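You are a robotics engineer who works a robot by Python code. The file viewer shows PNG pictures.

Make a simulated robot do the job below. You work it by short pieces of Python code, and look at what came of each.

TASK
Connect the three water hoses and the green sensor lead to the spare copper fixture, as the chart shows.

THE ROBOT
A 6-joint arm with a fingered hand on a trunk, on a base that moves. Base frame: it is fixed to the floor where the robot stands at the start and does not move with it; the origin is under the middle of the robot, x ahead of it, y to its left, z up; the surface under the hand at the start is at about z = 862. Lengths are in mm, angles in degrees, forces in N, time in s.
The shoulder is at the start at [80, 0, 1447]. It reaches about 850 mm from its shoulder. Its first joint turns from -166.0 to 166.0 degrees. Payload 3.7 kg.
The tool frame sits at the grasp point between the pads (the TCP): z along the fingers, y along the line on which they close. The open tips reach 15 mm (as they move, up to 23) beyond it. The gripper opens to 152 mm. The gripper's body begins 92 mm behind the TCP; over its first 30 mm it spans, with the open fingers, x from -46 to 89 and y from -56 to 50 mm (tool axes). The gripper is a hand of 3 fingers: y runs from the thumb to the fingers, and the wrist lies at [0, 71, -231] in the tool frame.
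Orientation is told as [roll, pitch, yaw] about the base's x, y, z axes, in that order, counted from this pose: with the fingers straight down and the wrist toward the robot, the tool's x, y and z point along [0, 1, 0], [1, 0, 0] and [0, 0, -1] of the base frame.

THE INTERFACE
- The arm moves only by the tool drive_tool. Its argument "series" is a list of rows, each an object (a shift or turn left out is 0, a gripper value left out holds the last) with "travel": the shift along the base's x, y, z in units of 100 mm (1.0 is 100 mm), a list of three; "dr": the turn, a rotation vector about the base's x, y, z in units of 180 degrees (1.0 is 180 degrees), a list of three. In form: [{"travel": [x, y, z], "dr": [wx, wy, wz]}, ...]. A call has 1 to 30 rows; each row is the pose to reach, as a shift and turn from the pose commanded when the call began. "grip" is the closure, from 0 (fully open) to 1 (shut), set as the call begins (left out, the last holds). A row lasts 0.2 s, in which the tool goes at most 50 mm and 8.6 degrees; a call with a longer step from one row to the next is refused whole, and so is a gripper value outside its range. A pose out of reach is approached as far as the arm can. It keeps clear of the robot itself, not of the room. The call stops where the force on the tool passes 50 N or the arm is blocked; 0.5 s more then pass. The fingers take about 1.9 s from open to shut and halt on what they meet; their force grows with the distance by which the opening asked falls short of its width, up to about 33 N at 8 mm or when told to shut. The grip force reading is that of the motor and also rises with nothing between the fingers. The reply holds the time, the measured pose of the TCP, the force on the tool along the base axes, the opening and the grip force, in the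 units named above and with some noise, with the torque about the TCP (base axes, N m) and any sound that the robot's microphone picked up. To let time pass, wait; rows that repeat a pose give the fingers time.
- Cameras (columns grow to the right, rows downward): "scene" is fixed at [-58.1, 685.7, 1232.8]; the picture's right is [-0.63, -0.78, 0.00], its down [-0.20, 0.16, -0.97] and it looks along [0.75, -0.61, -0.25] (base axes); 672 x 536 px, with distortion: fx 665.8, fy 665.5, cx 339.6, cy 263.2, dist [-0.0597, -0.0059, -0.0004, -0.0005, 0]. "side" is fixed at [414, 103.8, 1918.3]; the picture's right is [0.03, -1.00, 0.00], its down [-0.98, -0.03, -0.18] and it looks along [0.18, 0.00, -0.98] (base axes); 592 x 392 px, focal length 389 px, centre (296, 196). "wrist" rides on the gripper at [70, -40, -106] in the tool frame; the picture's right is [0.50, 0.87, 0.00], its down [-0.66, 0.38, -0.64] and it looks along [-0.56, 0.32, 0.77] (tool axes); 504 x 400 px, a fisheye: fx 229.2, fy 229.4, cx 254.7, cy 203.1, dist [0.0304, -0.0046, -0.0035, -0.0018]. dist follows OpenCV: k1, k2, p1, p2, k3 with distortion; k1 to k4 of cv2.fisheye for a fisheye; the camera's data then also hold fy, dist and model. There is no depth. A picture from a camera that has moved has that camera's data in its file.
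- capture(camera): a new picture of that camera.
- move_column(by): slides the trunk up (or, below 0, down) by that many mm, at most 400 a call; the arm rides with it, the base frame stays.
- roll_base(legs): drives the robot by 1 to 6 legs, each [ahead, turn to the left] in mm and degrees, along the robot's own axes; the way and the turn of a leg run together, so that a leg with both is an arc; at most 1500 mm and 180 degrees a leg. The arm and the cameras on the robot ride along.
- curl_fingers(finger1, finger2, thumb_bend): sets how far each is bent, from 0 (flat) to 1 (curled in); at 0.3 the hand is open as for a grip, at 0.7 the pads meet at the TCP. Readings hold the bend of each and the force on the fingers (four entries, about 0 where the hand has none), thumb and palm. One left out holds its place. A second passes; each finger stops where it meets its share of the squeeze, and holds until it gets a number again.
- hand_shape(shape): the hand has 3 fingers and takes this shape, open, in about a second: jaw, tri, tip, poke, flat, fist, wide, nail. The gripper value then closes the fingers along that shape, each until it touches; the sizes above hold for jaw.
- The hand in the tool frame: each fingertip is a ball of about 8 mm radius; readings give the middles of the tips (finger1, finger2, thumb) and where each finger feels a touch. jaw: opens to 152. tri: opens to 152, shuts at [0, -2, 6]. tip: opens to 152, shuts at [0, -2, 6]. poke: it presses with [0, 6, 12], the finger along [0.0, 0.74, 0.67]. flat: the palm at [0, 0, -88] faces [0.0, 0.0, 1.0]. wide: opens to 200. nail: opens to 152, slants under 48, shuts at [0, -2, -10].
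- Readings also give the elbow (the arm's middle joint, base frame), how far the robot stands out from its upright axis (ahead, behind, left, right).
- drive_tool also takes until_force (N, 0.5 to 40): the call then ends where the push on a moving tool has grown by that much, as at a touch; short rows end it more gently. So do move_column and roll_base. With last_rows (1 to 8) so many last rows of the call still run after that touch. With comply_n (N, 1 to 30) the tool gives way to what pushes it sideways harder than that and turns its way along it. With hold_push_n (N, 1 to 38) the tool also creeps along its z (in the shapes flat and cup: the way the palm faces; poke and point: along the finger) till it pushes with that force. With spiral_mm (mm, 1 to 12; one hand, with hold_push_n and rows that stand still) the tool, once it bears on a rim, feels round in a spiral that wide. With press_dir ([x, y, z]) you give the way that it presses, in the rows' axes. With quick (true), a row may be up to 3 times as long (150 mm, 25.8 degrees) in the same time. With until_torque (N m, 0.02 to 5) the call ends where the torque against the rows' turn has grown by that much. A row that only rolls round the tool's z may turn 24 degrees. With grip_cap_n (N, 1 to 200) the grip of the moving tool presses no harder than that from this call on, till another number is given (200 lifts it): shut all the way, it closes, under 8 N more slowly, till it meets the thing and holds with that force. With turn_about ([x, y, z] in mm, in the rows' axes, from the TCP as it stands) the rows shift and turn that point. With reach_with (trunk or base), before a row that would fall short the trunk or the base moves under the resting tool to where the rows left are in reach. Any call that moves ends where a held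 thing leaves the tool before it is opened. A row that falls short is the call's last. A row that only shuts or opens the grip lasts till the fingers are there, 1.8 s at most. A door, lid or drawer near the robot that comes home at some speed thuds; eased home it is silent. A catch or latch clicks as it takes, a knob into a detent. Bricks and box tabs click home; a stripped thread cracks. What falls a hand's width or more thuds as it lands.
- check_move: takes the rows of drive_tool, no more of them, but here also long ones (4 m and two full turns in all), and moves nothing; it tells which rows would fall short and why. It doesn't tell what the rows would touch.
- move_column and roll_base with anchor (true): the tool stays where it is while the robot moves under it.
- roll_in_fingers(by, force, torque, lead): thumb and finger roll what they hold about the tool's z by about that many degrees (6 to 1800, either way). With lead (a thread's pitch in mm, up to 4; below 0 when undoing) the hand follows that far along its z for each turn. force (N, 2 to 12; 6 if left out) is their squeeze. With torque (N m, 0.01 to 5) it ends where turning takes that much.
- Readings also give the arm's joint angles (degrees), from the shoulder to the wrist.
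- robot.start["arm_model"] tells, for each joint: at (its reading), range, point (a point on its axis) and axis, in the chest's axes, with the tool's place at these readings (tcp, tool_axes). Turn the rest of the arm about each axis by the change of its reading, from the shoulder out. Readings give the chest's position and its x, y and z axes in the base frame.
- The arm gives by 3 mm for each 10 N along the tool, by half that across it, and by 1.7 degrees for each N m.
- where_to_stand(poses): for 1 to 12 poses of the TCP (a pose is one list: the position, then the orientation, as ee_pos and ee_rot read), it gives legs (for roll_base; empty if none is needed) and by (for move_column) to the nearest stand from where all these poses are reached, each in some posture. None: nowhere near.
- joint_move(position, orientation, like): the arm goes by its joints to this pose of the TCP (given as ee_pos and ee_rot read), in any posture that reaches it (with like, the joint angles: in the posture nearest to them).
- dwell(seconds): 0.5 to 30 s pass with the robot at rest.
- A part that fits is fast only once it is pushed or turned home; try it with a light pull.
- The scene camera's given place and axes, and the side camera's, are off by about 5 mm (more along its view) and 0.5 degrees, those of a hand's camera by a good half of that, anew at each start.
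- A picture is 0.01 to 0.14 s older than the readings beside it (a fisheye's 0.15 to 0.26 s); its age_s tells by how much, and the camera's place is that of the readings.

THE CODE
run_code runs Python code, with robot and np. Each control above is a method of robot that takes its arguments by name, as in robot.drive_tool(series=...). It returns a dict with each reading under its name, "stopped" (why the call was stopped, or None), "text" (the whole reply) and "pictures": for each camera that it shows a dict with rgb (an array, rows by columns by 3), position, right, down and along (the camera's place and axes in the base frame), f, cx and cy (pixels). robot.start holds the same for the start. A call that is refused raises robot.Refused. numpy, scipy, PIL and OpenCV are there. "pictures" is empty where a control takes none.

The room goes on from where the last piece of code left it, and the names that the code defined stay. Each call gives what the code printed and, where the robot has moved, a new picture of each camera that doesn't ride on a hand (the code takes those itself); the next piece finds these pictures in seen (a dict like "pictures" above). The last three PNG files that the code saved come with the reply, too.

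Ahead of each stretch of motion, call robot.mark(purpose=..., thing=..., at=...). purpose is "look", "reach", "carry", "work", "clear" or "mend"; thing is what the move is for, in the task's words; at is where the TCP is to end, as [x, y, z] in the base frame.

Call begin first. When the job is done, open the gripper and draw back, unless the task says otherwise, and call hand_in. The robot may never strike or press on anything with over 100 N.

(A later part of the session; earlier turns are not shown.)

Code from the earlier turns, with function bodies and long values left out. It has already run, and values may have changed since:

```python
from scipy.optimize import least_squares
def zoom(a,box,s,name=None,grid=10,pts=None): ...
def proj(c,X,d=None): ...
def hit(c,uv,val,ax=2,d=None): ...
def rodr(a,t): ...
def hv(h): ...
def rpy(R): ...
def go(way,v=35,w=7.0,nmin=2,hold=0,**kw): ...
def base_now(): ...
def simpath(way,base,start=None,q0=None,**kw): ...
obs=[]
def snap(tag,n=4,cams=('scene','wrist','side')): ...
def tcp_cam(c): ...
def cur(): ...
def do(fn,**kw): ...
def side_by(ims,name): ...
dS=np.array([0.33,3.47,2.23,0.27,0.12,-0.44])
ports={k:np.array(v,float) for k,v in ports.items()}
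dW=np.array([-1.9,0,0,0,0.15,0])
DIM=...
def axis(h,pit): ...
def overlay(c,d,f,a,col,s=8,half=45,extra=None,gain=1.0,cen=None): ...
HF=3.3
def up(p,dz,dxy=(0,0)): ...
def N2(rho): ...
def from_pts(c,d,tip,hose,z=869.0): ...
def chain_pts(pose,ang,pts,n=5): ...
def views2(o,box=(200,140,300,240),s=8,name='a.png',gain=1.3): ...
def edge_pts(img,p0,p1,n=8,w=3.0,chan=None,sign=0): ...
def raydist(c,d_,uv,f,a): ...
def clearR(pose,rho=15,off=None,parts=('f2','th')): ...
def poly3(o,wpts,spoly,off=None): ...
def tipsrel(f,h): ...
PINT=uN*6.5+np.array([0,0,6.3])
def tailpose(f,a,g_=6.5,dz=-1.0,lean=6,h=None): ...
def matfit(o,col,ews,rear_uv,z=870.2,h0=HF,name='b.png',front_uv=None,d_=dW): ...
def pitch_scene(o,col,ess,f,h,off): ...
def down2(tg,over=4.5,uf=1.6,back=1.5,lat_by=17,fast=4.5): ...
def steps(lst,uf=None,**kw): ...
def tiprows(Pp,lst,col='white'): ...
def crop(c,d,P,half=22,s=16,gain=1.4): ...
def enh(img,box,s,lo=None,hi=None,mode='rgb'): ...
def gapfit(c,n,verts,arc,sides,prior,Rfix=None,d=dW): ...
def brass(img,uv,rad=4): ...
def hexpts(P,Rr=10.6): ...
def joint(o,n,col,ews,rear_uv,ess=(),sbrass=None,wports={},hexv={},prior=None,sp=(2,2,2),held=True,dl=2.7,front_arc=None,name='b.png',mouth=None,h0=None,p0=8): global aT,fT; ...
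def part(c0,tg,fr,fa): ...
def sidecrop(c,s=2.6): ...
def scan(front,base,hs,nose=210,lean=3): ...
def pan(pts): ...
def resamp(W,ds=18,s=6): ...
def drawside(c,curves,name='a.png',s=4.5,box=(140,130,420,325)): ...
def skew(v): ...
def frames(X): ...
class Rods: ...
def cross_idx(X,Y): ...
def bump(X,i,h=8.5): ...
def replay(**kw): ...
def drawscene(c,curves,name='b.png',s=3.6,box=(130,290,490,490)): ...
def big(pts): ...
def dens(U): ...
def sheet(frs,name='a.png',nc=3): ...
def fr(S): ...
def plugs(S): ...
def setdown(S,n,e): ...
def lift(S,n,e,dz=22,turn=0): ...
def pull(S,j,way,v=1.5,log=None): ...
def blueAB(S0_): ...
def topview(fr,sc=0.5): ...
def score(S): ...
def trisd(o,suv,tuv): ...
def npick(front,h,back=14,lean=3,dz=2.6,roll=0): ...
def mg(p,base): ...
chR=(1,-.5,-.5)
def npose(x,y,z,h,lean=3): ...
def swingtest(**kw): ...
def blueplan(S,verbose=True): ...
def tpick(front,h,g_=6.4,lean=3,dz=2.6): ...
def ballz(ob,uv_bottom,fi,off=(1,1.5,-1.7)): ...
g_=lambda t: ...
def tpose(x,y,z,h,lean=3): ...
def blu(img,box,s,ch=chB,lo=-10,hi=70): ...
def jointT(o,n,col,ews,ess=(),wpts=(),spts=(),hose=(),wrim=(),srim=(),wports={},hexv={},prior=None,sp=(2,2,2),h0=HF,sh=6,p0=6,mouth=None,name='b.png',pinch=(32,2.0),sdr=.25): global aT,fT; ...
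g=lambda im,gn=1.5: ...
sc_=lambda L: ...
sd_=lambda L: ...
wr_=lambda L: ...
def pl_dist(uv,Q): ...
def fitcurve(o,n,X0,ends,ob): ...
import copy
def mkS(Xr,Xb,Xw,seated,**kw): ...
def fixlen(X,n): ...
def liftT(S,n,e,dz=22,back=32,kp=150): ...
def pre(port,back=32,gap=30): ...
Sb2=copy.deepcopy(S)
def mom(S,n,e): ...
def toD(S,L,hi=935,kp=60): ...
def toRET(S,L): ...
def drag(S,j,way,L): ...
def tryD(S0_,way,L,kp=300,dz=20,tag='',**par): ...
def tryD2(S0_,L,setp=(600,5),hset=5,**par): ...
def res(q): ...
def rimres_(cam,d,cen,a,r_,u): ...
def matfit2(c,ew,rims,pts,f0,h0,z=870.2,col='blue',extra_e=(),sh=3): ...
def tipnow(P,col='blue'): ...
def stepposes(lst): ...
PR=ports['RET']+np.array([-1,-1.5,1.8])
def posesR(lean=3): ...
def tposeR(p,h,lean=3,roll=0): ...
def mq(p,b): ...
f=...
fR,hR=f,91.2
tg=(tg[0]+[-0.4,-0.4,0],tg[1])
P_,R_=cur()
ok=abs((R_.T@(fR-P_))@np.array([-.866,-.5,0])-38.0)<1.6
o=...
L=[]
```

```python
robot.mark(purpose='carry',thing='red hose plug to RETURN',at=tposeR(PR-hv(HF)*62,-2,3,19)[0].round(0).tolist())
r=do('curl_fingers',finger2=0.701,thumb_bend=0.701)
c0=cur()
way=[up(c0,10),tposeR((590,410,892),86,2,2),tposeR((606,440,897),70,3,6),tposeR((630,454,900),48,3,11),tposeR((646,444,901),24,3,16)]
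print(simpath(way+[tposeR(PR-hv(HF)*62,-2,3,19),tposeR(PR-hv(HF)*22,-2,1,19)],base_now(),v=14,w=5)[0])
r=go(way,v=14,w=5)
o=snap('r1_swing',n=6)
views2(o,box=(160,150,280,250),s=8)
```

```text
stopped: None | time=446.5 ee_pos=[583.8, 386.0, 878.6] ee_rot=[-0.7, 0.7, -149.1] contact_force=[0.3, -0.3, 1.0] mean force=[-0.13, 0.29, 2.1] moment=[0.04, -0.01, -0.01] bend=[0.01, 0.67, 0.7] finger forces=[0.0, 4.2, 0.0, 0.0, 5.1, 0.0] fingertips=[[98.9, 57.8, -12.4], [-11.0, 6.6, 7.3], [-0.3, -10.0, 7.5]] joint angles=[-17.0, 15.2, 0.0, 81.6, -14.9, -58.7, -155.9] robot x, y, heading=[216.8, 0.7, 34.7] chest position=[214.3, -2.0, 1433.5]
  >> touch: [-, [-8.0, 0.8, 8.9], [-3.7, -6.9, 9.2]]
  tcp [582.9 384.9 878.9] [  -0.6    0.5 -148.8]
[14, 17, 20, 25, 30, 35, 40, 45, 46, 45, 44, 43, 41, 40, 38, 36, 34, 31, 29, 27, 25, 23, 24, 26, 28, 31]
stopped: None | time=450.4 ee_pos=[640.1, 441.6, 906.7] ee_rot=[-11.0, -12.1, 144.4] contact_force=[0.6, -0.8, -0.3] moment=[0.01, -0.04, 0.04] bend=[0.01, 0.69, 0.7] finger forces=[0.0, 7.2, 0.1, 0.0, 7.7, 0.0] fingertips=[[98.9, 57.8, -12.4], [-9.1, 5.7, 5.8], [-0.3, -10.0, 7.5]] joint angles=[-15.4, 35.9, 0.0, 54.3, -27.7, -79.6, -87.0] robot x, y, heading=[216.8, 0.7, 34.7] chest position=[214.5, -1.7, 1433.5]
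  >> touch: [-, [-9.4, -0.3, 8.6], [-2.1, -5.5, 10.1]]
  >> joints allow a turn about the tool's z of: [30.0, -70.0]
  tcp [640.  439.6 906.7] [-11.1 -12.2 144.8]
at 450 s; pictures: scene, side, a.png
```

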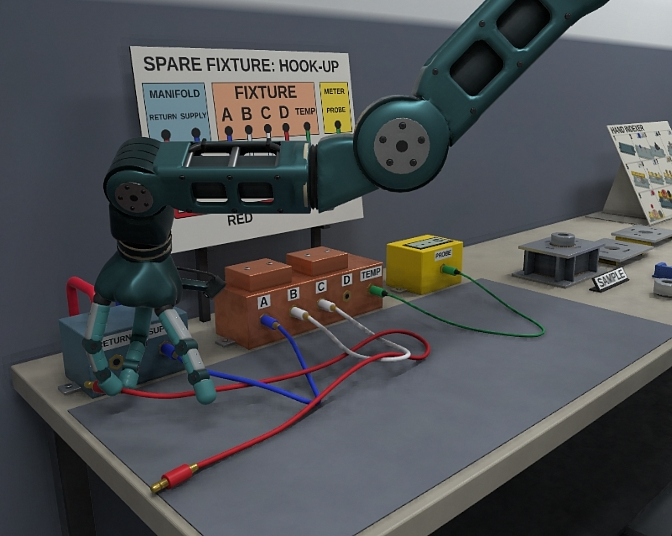

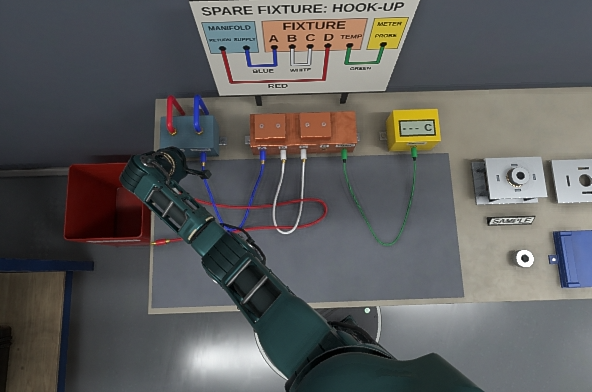

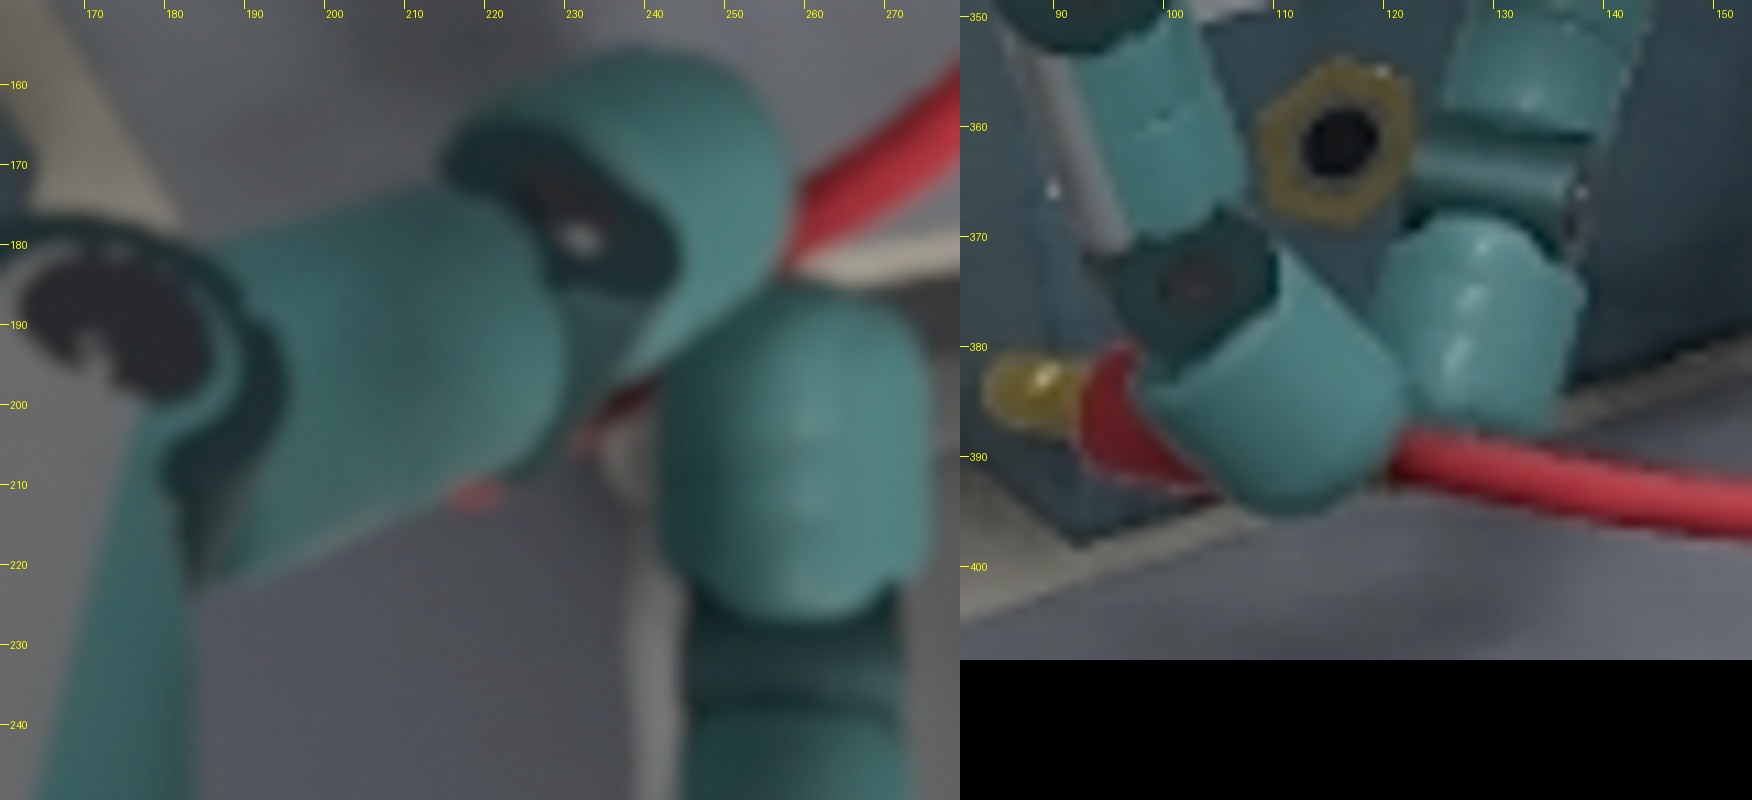

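```python
w=o['wrist']['rgb']; s_=o['scene']['rgb']
side_by([zoom(g(s_),(78,368,138,402),15,grid=5),zoom(g(s_,1.2),(120,450,220,510),9,grid=10)],'a.png')
zoom(g(o['side']['rgb'],1.2),(135,140,360,270),7,'c.png',grid=10)
fR2,hR2=from_pts(o['scene'],dS,(151,490.5),(196.5,467),869.6)
for uv in [(68,410),(145,485),(198,535)]: print('mat edge',hit(o['scene'],uv,861,d=dS).round(0))
for uv in [(12,372),(100,462),(165,535)]: print('table edge',hit(o['scene'],uv,860,d=dS).round(0))
P_,R_=tcp_cam(o['wrist']); m=P_+R_@(PINT+[0,0,3])
def res(q):
    f=q[:3]; a=axis(q[3],q[4]); off=q[5:8]
    R=[np.cross(m-f,a)/1.0,[((f-m)@a-31)/1.0],(off-[1,1.5,-1.8])/1.0,(proj(o['scene'],f+16*a+off,dS)[0]-[85.2,384])/.7,(proj(o['scene'],f-35.5*a+off,dS)[0]-[121,389.8])/.8,
       [rimres_(o['scene'],dS,f+off,a,7.5,np.array(u))/.5 for u in((92,388),(96,379.6),(94.5,391.6))],[(raydist(o['scene'],dS,u,f+off,a)-7.4)/.4 for u in((98,392.2),(103,393))],
       [rimres_(o['wrist'],dW,f,a,7.5,np.array(u))/.6 for u in((216,212),(220,213.6))],[(raydist(o['wrist'],dW,u,f,a)-7.5)/.3 for u in((234,205.3),(240,201.5))]]
    return np.concatenate(R)
s=least_squares(res,np.r_[m+31*hv(30),30,0,1,1.5,-1.8],diff_step=1e-4); print(s.x.round(1),np.std(s.fun))
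f=s.x[:3]; a=axis(*s.x[3:5]); fT=R_.T@(f-P_); aT=R_.T@a; print('rel lean %.1f nose %.1f'%(np.degrees(np.arcsin(aT[2])),np.degrees(np.arctan2(aT[1],aT[0]))%360),fT)
side_by([overlay(o['wrist'],dW,f,a,'red',s=8,half=45,gain=1.3),overlay(o['scene'],dS,f+s.x[5:],a,'red',s=13,half=28,gain=1.3)],'b.png')
```

```text
front [472.1 470.8 869.6] heading 100.4 length 52.6 tip to face 242.6
mat edge [699. 492. 861.]
mat edge [494. 483. 861.]
mat edge [395. 478. 861.]
table edge [862. 517. 860.]
table edge [563. 502. 860.]
table edge [413. 500. 860.]
[671.8 460.8 895.9  32.6  -0.7   1.2   2.1  -1.9] 0.6787604717038453
rel lean 6.4 nose 201.9 [-33.6 -15.7  14.4]
at 450 s; pictures: a.png, c.png, b.png
```

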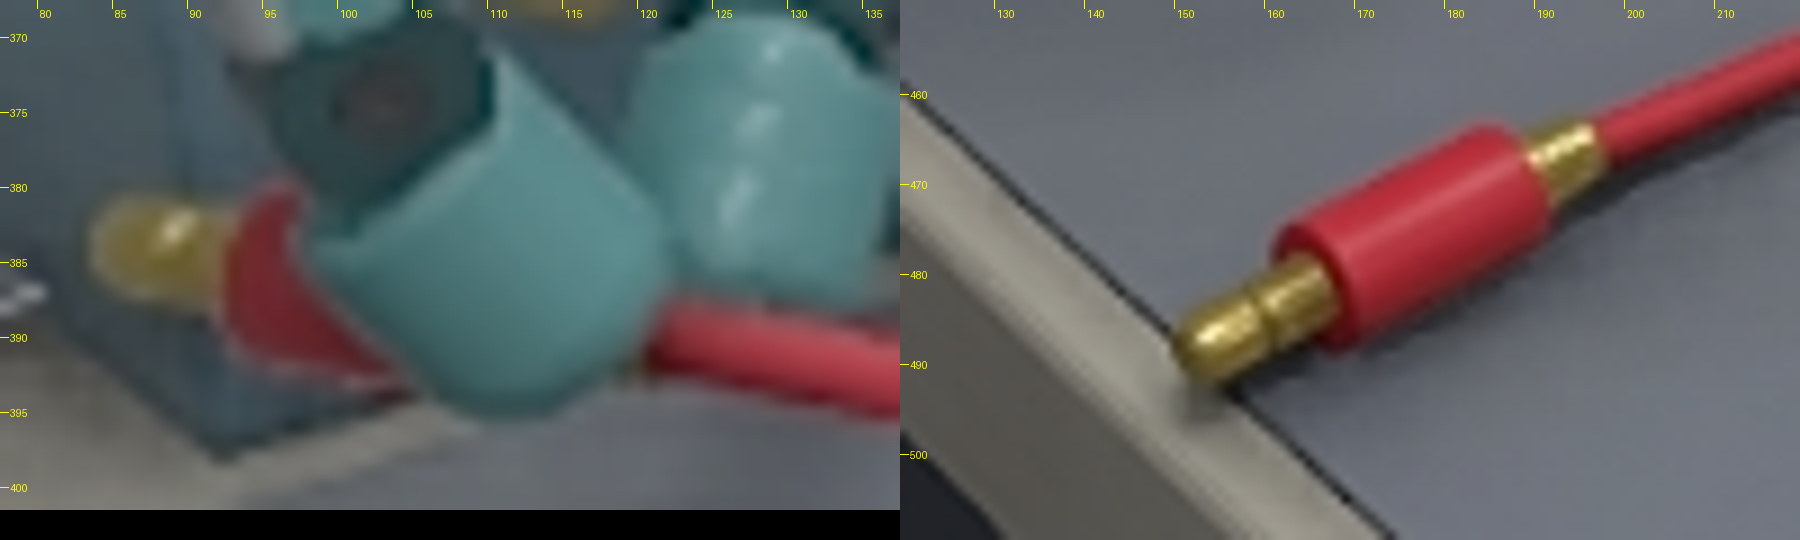

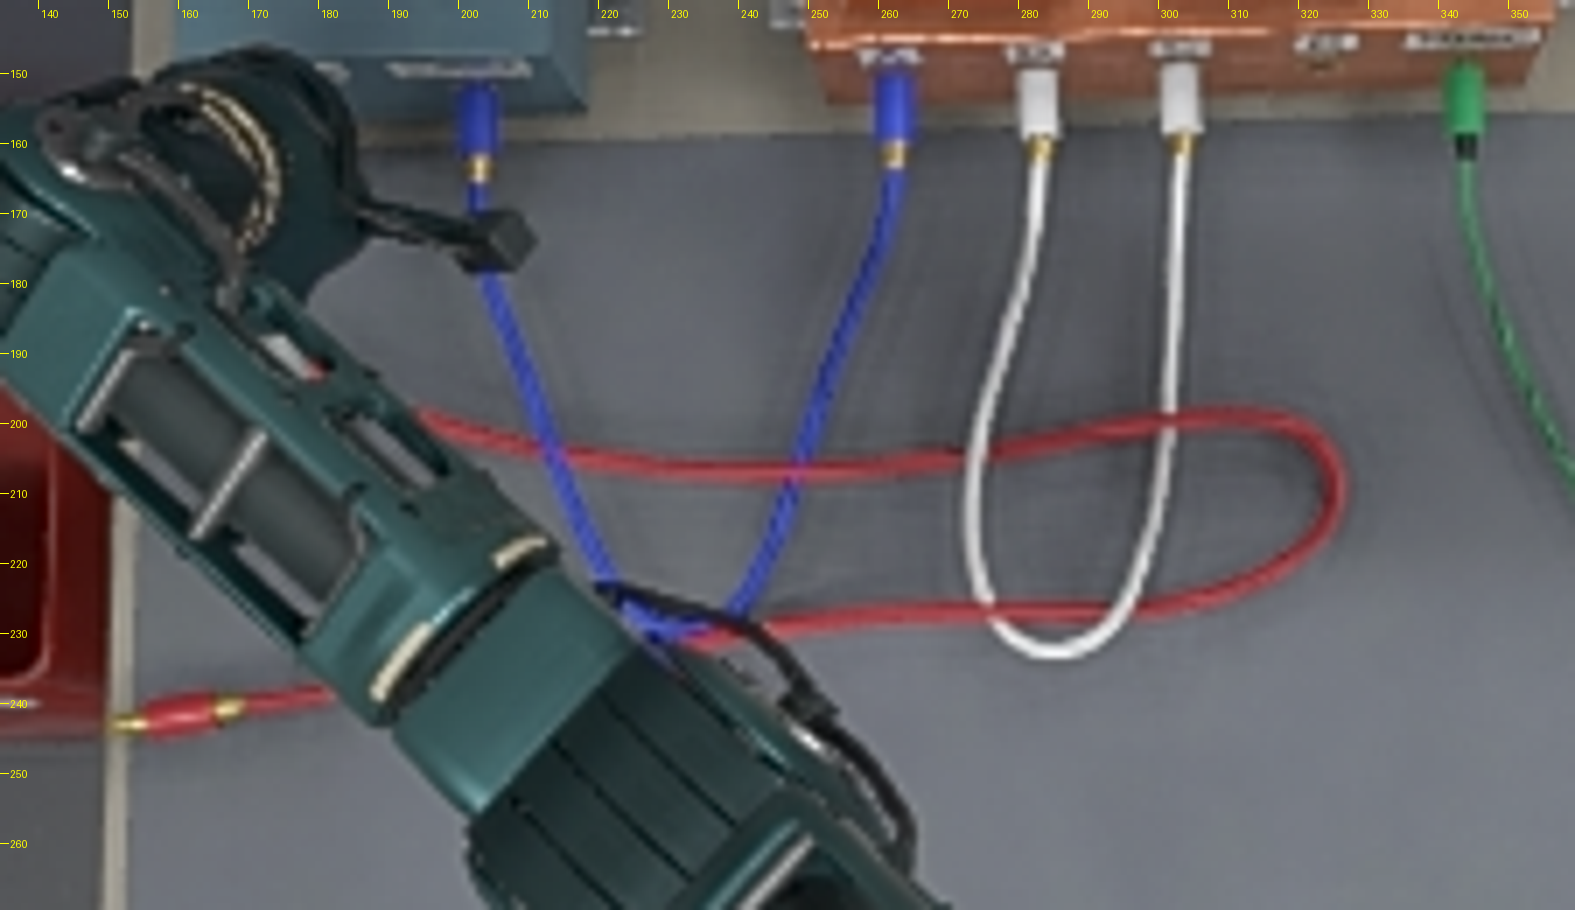

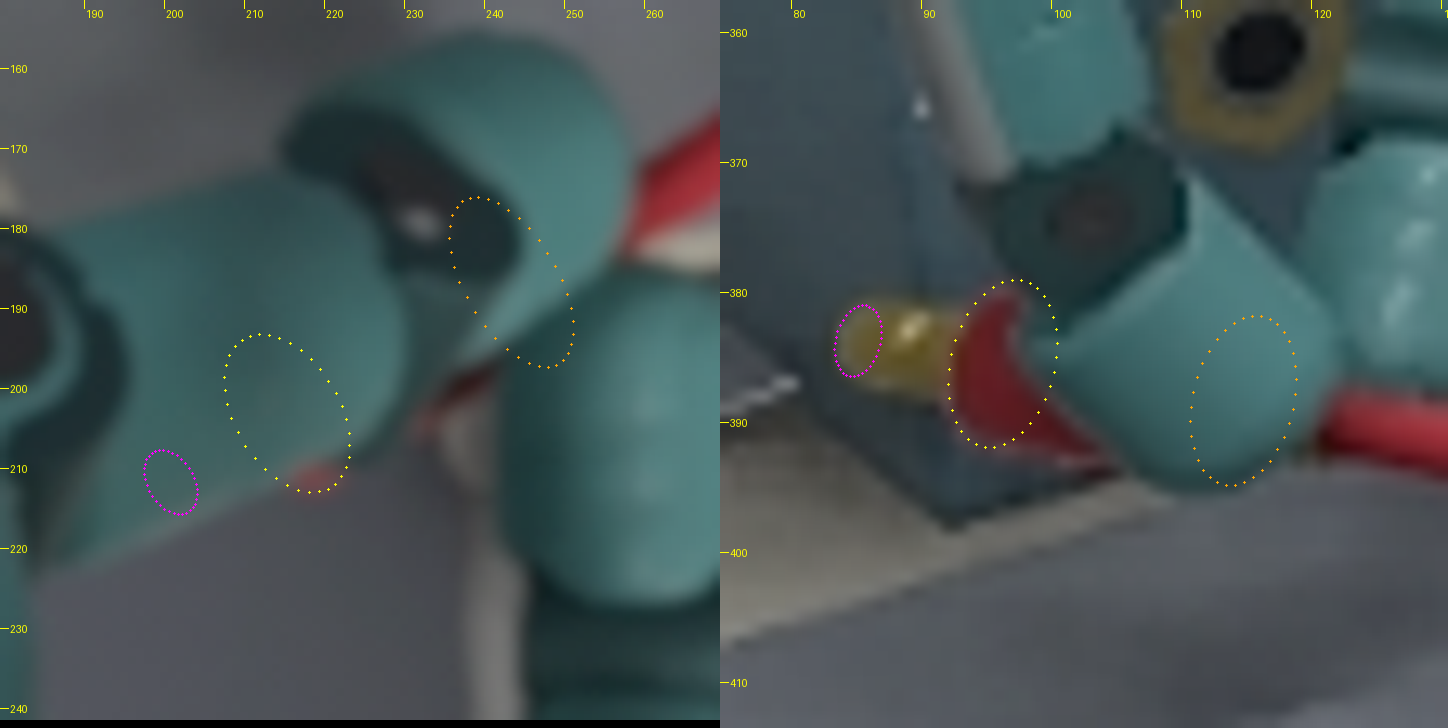

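```python
def tiprowsR(Pp,lst,col='red'):
    P0_,Rc=cur(); a=Rc@aT; tT=fT+aT*DIM[col]['n']; hA=np.degrees(np.arctan2(a[1],a[0])); pA=np.degrees(np.arcsin(a[2])); ps=[]
    for s_,l_,z_,pit,hh,ro in lst:
        R=rodr(axis(hh,pit),np.radians(ro))@rodr(np.array([0,0,1.]),np.radians(hh-hA))@rodr(hv(hA+90),-np.radians(pit-pA))@Rc
        ps.append((Pp+hv(HF)*s_+hv(HF+90)*l_+[0,0,z_]-R@tT,R))
    return ps
tipnow(PR,'red')
way=tiprowsR(PR,[(-20,24,-2,0.5,19,2),(-15,0,-0.5,2,6,4)])
endp=tiprowsR(PR,[(0,0,0,1,3.3,4),(26,0,0,1,3.3,4)])
print([mq(p,base_now()) for p in way+endp], rpy(way[-1][1]), clearR(endp[-1],rho=8), clearR(tiprowsR(PR,[(16,0,0,1,3.3,4)])[0],rho=8))
r=go(way,v=8,w=4)
o=snap('r1_pre',n=6)
views2(o,box=(160,150,280,250),s=8); tipnow(PR,'red')
```

```text
head 32.6 pitch -0.7 tip [-26.9  50.6  -4.9] tail [27.6 -4.3]
['e60 w28 r95', 'e64 w23 r107', 'e58 w24 r109', 'e49 w29 r109'] [-15.2 -14.9 119.2] {'f2': 0.8, 'th': 6.2} {'f2': 10.4, 'th': 16.2}
stopped: None | time=452.5 ee_pos=[646.0, 414.8, 908.0] ee_rot=[-15.1, -14.8, 118.9] contact_force=[-0.3, -0.6, -0.5] moment=[0.01, -0.03, 0.06] bend=[0.01, 0.69, 0.7] finger forces=[0.0, 7.2, 0.0, 0.1, 7.5, 0.1] fingertips=[[98.9, 57.8, -12.4], [-9.1, 5.7, 5.8], [-0.3, -10.0, 7.5]] joint angles=[-14.4, 30.5, 0.0, 63.8, -28.3, -91.4, -64.3] robot x, y, heading=[216.8, 0.7, 34.7] chest position=[214.4, -1.6, 1433.5]
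  >> touch: [-, [-8.6, 0.1, 10.0], [-2.4, -5.1, 10.1]]
  >> joints allow a turn about the tool's z of: [250.0, -100.0]
  tcp [645.  415.5 907.5] [-15.2 -14.9 119.2]
head 6.0 pitch 1.9 tip [-15.7   3.1  -1.5] tail [ 0.9 -3.1]
at 452 s; pictures: scene, side, a.png
```

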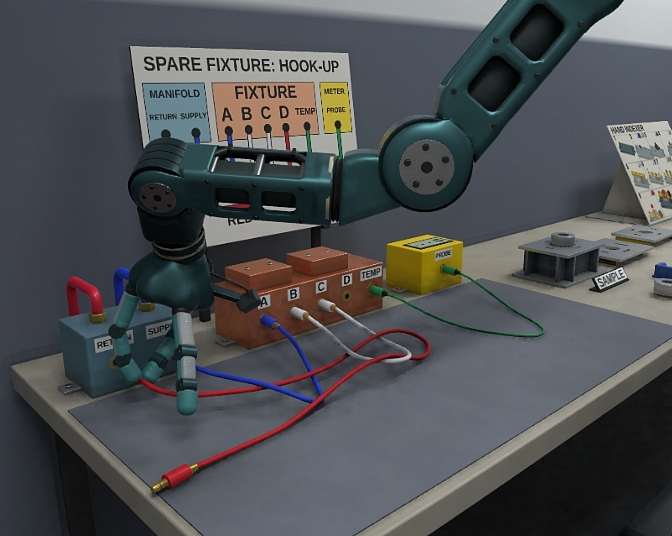

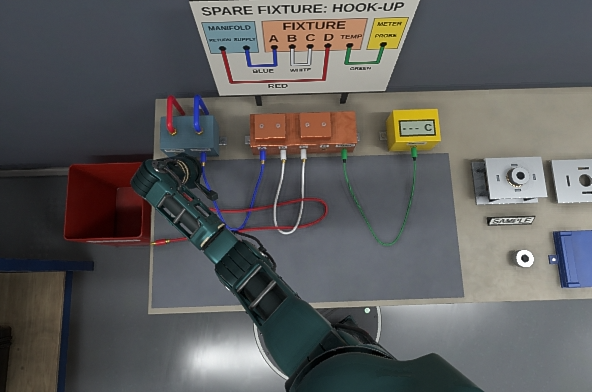

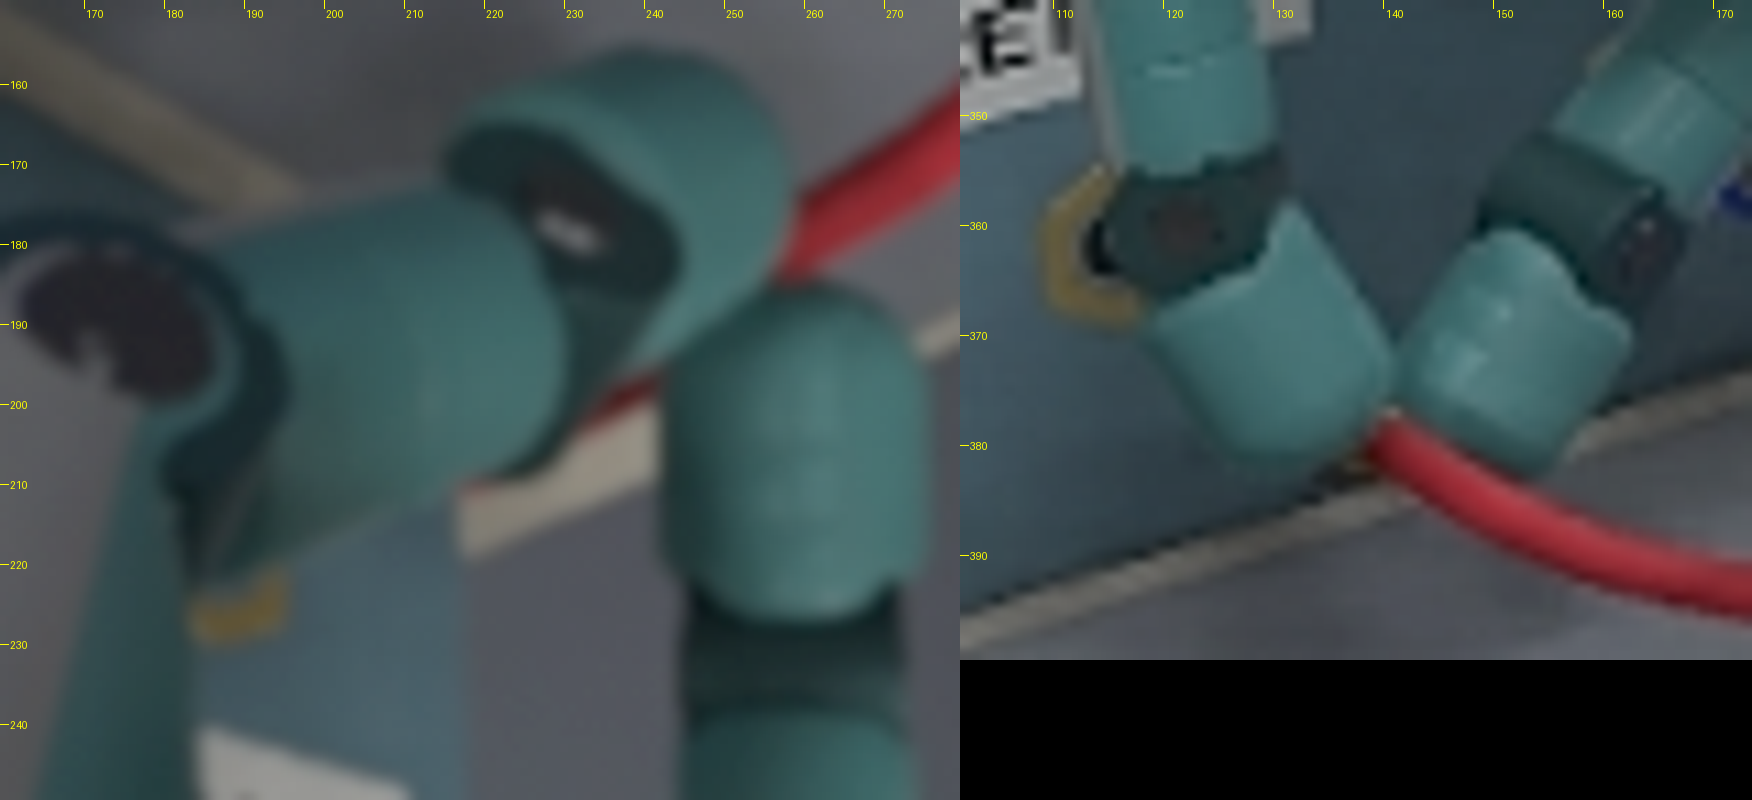

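```python
o=snap('r1_pre',n=16)
w=o['wrist']['rgb']; s_=o['scene']['rgb']
def redmap(im):
    I=im.astype(float); return np.clip((I[...,0]-I[...,1]+35)*3,0,255).astype(np.uint8)[...,None].repeat(3,2)
side_by([zoom(g(w),(178,170,272,240),10,grid=5),zoom(g(s_,1.8),(104,348,158,392),16,grid=5)],'a.png')
side_by([zoom(redmap(w),(178,170,272,240),10,grid=5),zoom(redmap(s_),(104,348,158,392),16,grid=5)],'c.png')
P_,R_=tcp_cam(o['wrist']); f=P_+R_@fT; a=R_@aT; off=np.array([1.2,2.1,-1.9])
ex=[(f-a*35.4,4.2,'cyan'),(PR,4.3,'lime'),(PR,9.9,'lime')]
side_by([overlay(o['wrist'],dW,f,a,'red',s=8,half=50,gain=1.3,extra=ex),overlay(o['scene'],dS,f+off,a,'red',s=14,half=28,gain=1.5,extra=[(e[0]+off,e[1],e[2]) for e in ex])],'b.png')
```

```text
at 452 s; pictures: a.png, c.png, b.png
```

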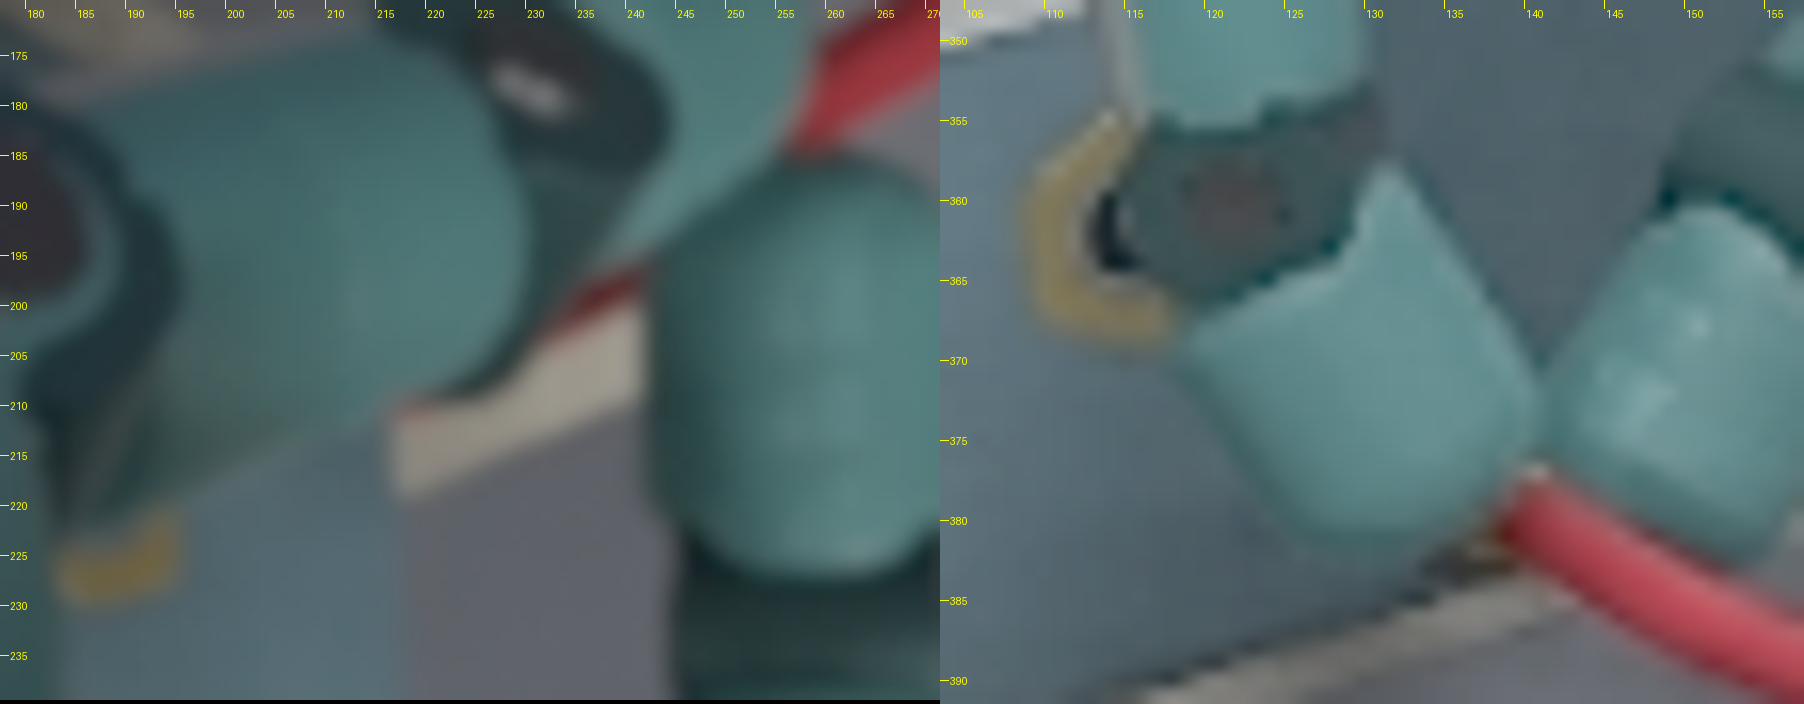

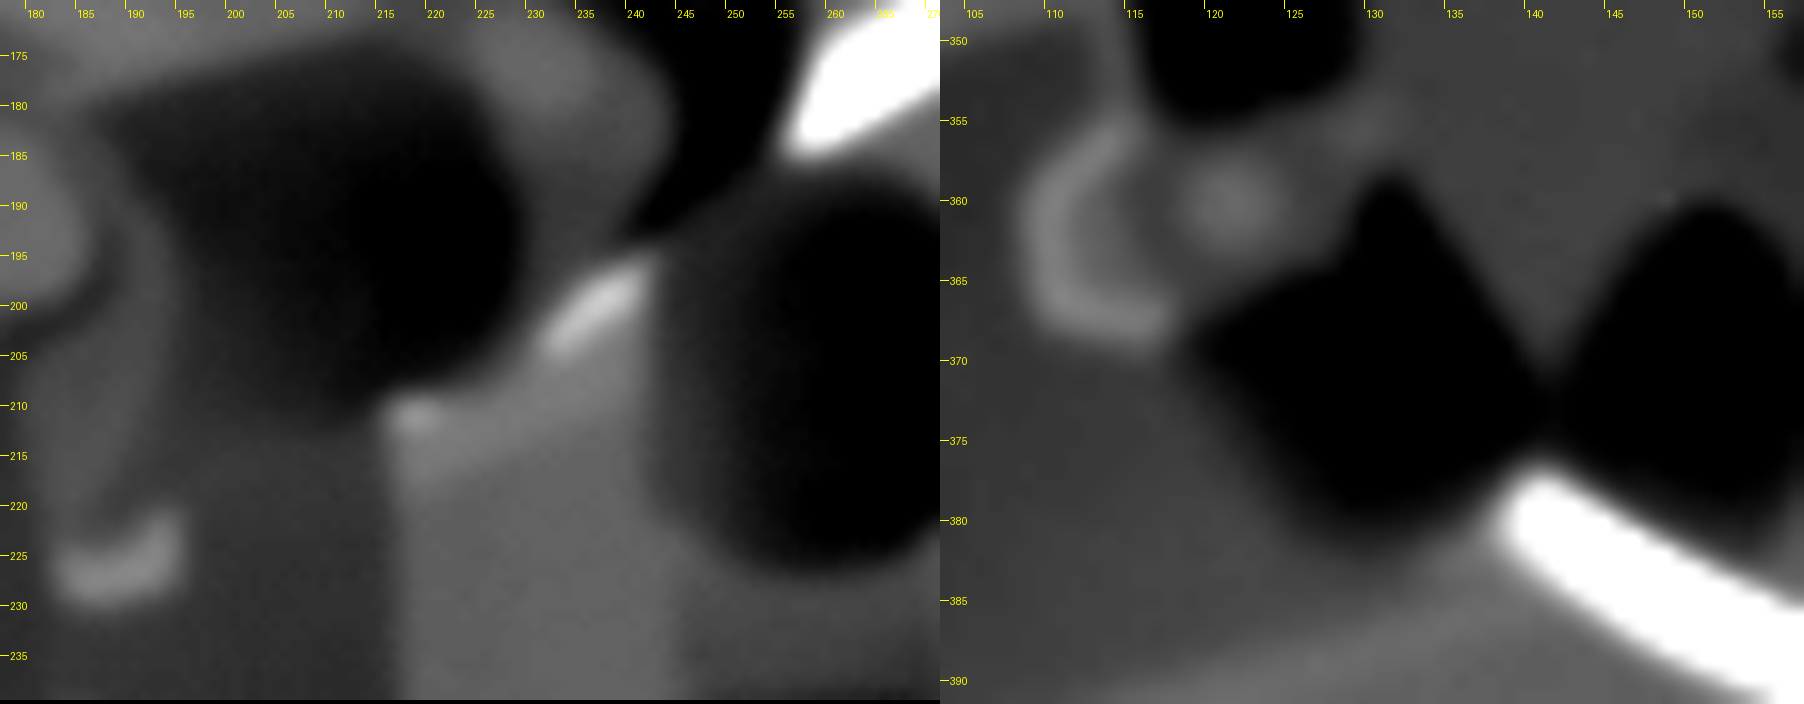

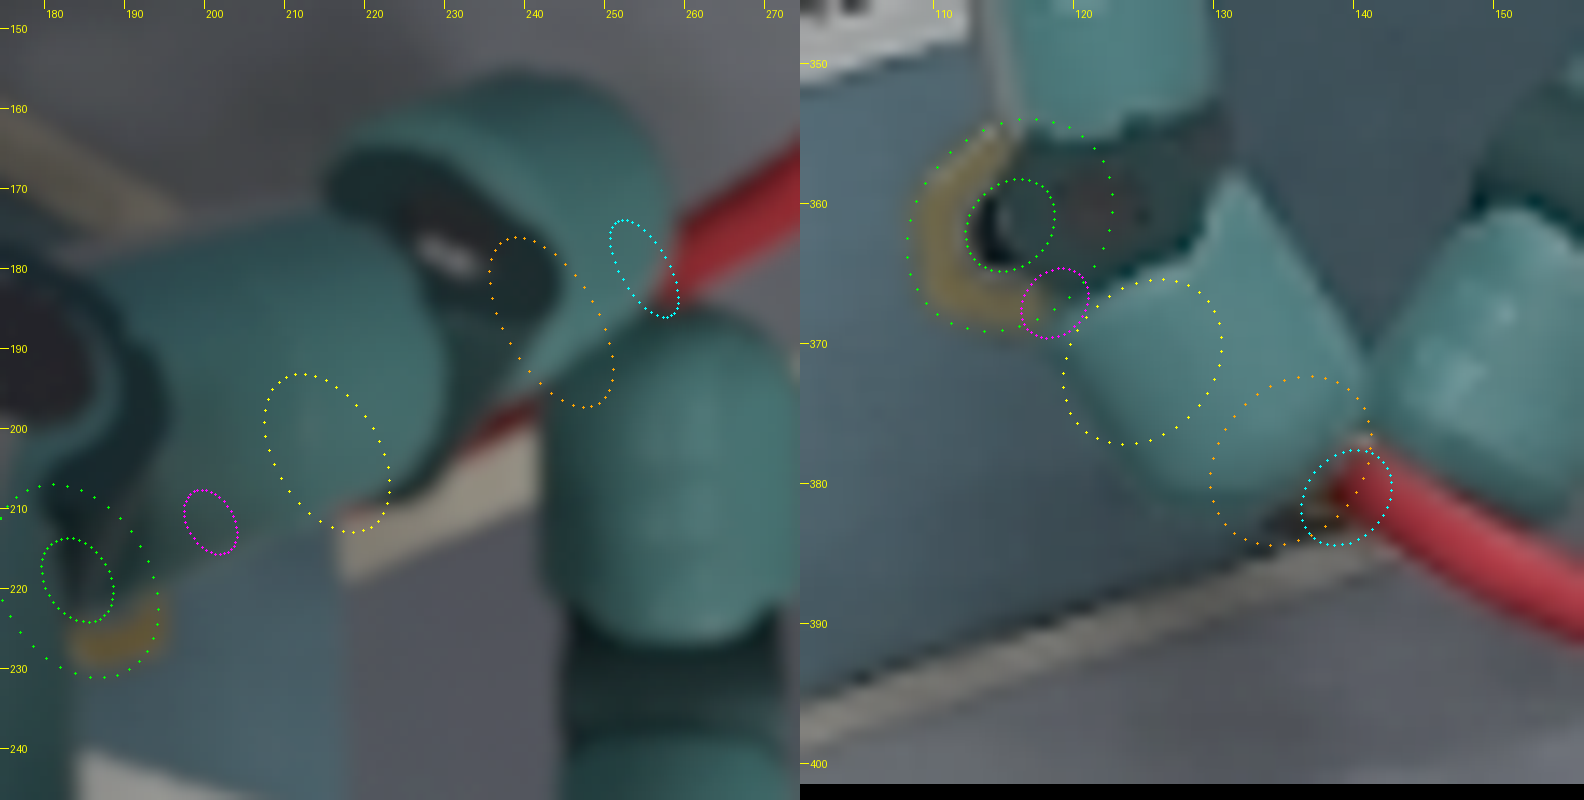

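```python
o_sw=[x for x in obs if x['tag']=='r1_swing'][-1]; fT_sw,aT_sw=fT.copy(),aT.copy()
e_sw=edge_pts(o_sw['wrist']['rgb'],(234,204.5),(239.5,201.2),4,2.5,chR); e_now=edge_pts(w,(234,203.6),(239.5,200.2),4,2.5,chR); print(e_sw.round(1),e_now.round(1))
def rblob(im,box):
    x0,y0,x1,y1=box; I=im[y0:y1,x0:x1].astype(float); d=I[...,0]-I[...,1]; d=np.clip(d-np.percentile(d,80)-3,0,None); yy,xx=np.mgrid[y0:y1,x0:x1]; return (d*xx).sum()/d.sum(),(d*yy).sum()/d.sum(),d.sum()
print(rblob(o_sw['wrist']['rgb'],(212,205,226,218)),rblob(w,(212,205,226,218)))
def fitprior(o,n,fT0,aT0,ews,wrim,spts,hexv,wports={},hide=(),sang=2.0,prior=(-1,-1.5,1.8),sp=1.2,show=True,ess=(),srim=()):
    global fT,aT
    c=o['wrist']; P_,R_=tcp_cam(c); e0=fT0-aT0*31; u1=np.cross(aT0,[0,0,1.]); u1/=np.linalg.norm(u1); u2=np.cross(aT0,u1)
    def un(q):
        a=aT0+np.radians(q[3])*u1+np.radians(q[4])*u2; a/=np.linalg.norm(a); return e0+q[5:8]+31*a,a
    def res(q):
        d_=q[:3]; ft,at=un(q); f=P_+R_@ft; a=R_@at; off=-d_+q[8:11]
        R=[(d_-np.array(prior))/sp,q[3:5]/sang,q[5:8]/.6,q[8:11]/.8]
        for e in ews: R.append([(raydist(c,dW,u,f,a)-7.5)/.25 for u in e])
        for e in ess: R.append([(raydist(o['scene'],dS,u,f+off,a)-7.2)/.4 for u in e])
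        for s_,r_,uv,sg in wrim: R.append([rimres_(c,dW,f-a*s_,a,r_,np.array(uv))/sg])
        for s_,r_,uv,sg in srim: R.append([rimres_(o['scene'],dS,f-a*s_+off,a,r_,np.array(uv))/sg])
        for s_,uv,sg in spts: R.append((proj(o['scene'],f-a*s_+off,dS)[0]-np.array(uv))/sg)
        for s_,r_,uv in hide: R.append([max(0,-rimres_(o['scene'],dS,f-a*s_+off,a,r_,np.array(uv)))/.4])
        for k,(uv,sg) in wports.items(): R.append((proj(c,ports[k]+d_,dW)[0]-np.array(uv))/sg)
        for k,vs in hexv.items():
            uv=proj(c,hexpts(ports[k]+d_,11.0),dW)
            for v in vs: R.append((uv[np.argmin(np.linalg.norm(uv-v,axis=1))]-v)/.8)
        return np.concatenate(R)
    s=least_squares(res,np.r_[prior,np.zeros(8)]+1e-3,diff_step=None,x_scale=1.0); q=s.x; fT,aT=un(q); cov=np.linalg.inv(s.jac.T@s.jac)
    def tipf(q): ft,at=un(q); e=P_+R_@(ft+16*at)-ports[n]-q[:3]; return np.array([e@hv(HF),e@hv(HF+90),e[2]])
    G=np.array([(tipf(q+1e-3*np.eye(11)[k])-tipf(q))/1e-3 for k in range(11)]).T; P=ports[n]+q[:3]; a=R_@aT; f=P_+R_@fT
    print('q',q.round(1),'rms %.2f'%np.std(s.fun)); print('tip',tipf(q).round(1),'sd',np.sqrt(np.diag(G@cov@G.T)).round(1),'head %.1f pitch %.1f'%(np.degrees(np.arctan2(a[1],a[0])),np.degrees(np.arcsin(a[2]))))
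    if show:
        off=-q[:3]+q[8:11]; ex=[(f-a*35.4,4.2,'cyan'),(P,4.3,'lime'),(P,9.9,'lime')]
        side_by([overlay(c,dW,f,a,'red',s=8,half=50,gain=1.3,extra=ex),overlay(o['scene'],dS,f+off,a,'red',s=14,half=28,gain=1.5,extra=[(e[0]+off,e[1],e[2]) for e in ex])],'b.png')
    return P
P1=fitprior(o,'RET',fT_sw,aT_sw,[e_now],[(0,7.5,(218.5,211.8),.6)],[(35.4,(140.3,380.2),.6)],{'RET':[(185.8,230.5),(195.4,227.2)]},hide=[(0,7.5,(121.3,374.3)),(0,7.5,(119.3,371.3))])
```

```text
[[233.  202.8]
 [234.8 201.6]
 [236.6 200.5]
 [238.6 199.8]] [[233.  202. ]
 [234.8 200.7]
 [236.5 199.5]
 [238.3 198.3]]
(np.float64(219.08738828202578), np.float64(211.69563058589873), np.float64(402.7999999999996)) (np.float64(219.41935483870967), np.float64(211.47096774193548), np.float64(30.999999999999886))
q [-2.7 -1.2  0.8 -0.3  1.1  0.6 -2.   1.2  0.2  0.3  0.2] rms 1.12
tip [-13.5   0.6  -1.5] sd [0.9 1.6 1.2] head 5.4 pitch 2.9
at 452 s; pictures: b.png
```

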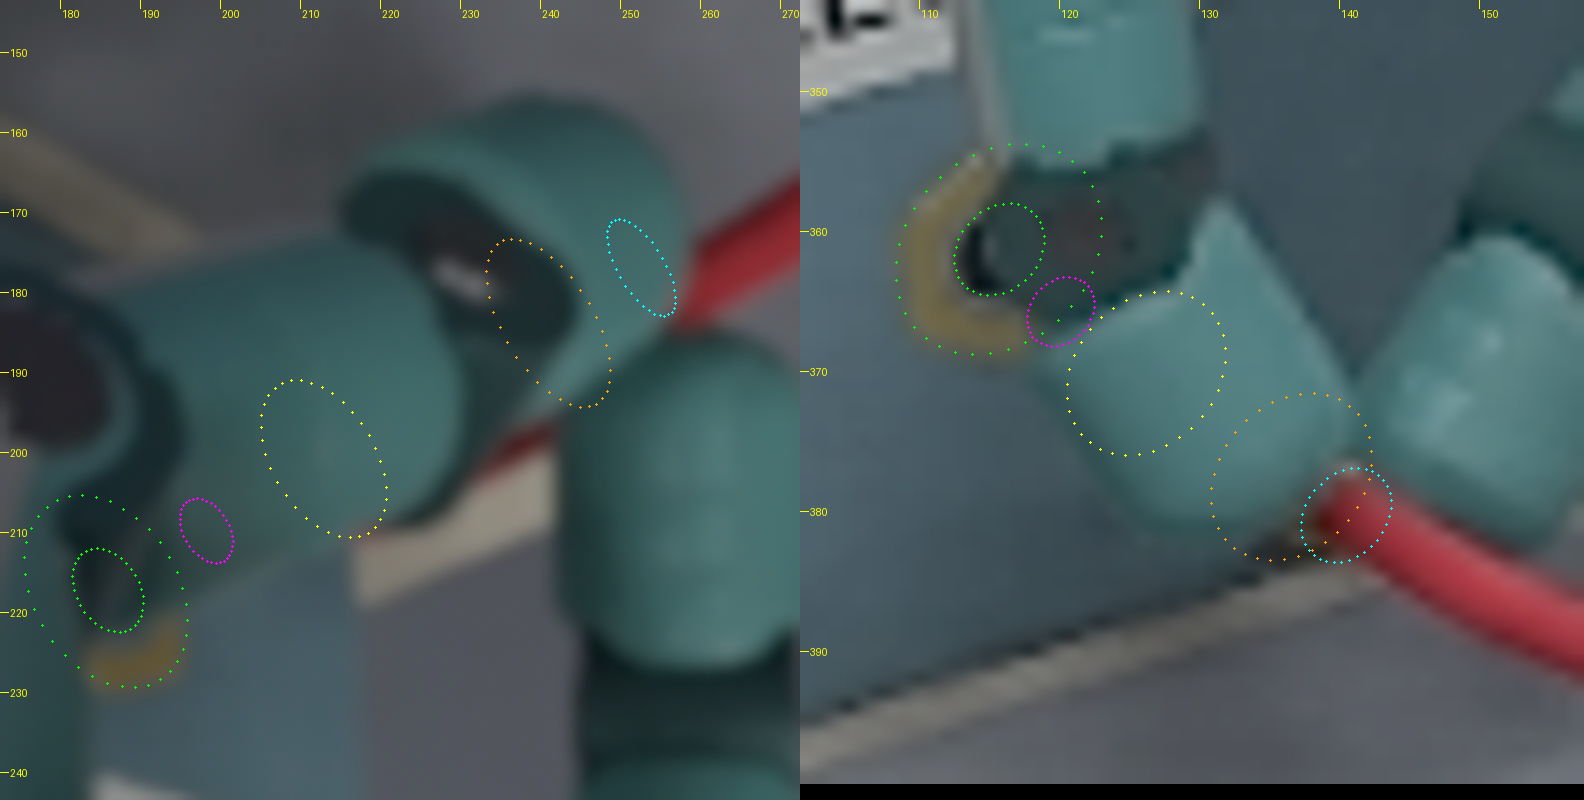

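```python
e_now=edge_pts(w,(233.5,204.4),(239.5,200.7),4,1.6,(0,1,0.5)); print(e_now.round(1))
side_by([zoom(g(o_sw['wrist']['rgb']),(210,190,250,220),20,grid=5,pts=[(234,205.3),(240,201.5),(220,213.6),(216,212)]),zoom(g(w),(210,190,250,220),20,grid=5,pts=list(e_now)+[(218.5,211.8)])],'a.png')
P1=fitprior(o,'RET',fT_sw,aT_sw,[e_now],[(0,7.5,(218.5,211.8),.6)],[(35.4,(140.3,380.2),.6)],{'RET':[(185.8,230.5),(195.4,227.2)]},hide=[(0,7.5,(121.3,374.3)),(0,7.5,(119.3,371.3))])
```

```text
[[233.2 204. ]
 [235.3 202.8]
 [237.3 201.7]
 [239.3 200.4]]
q [-2.4 -0.9  0.7 -1.   0.1  0.3 -0.6  0.5 -0.1  0.1 -0.2] rms 0.48
tip [-14.2   1.1  -1.3] sd [0.8 0.9 0.8] head 5.0 pitch 1.7
at 452 s; pictures: a.png, b.png
```

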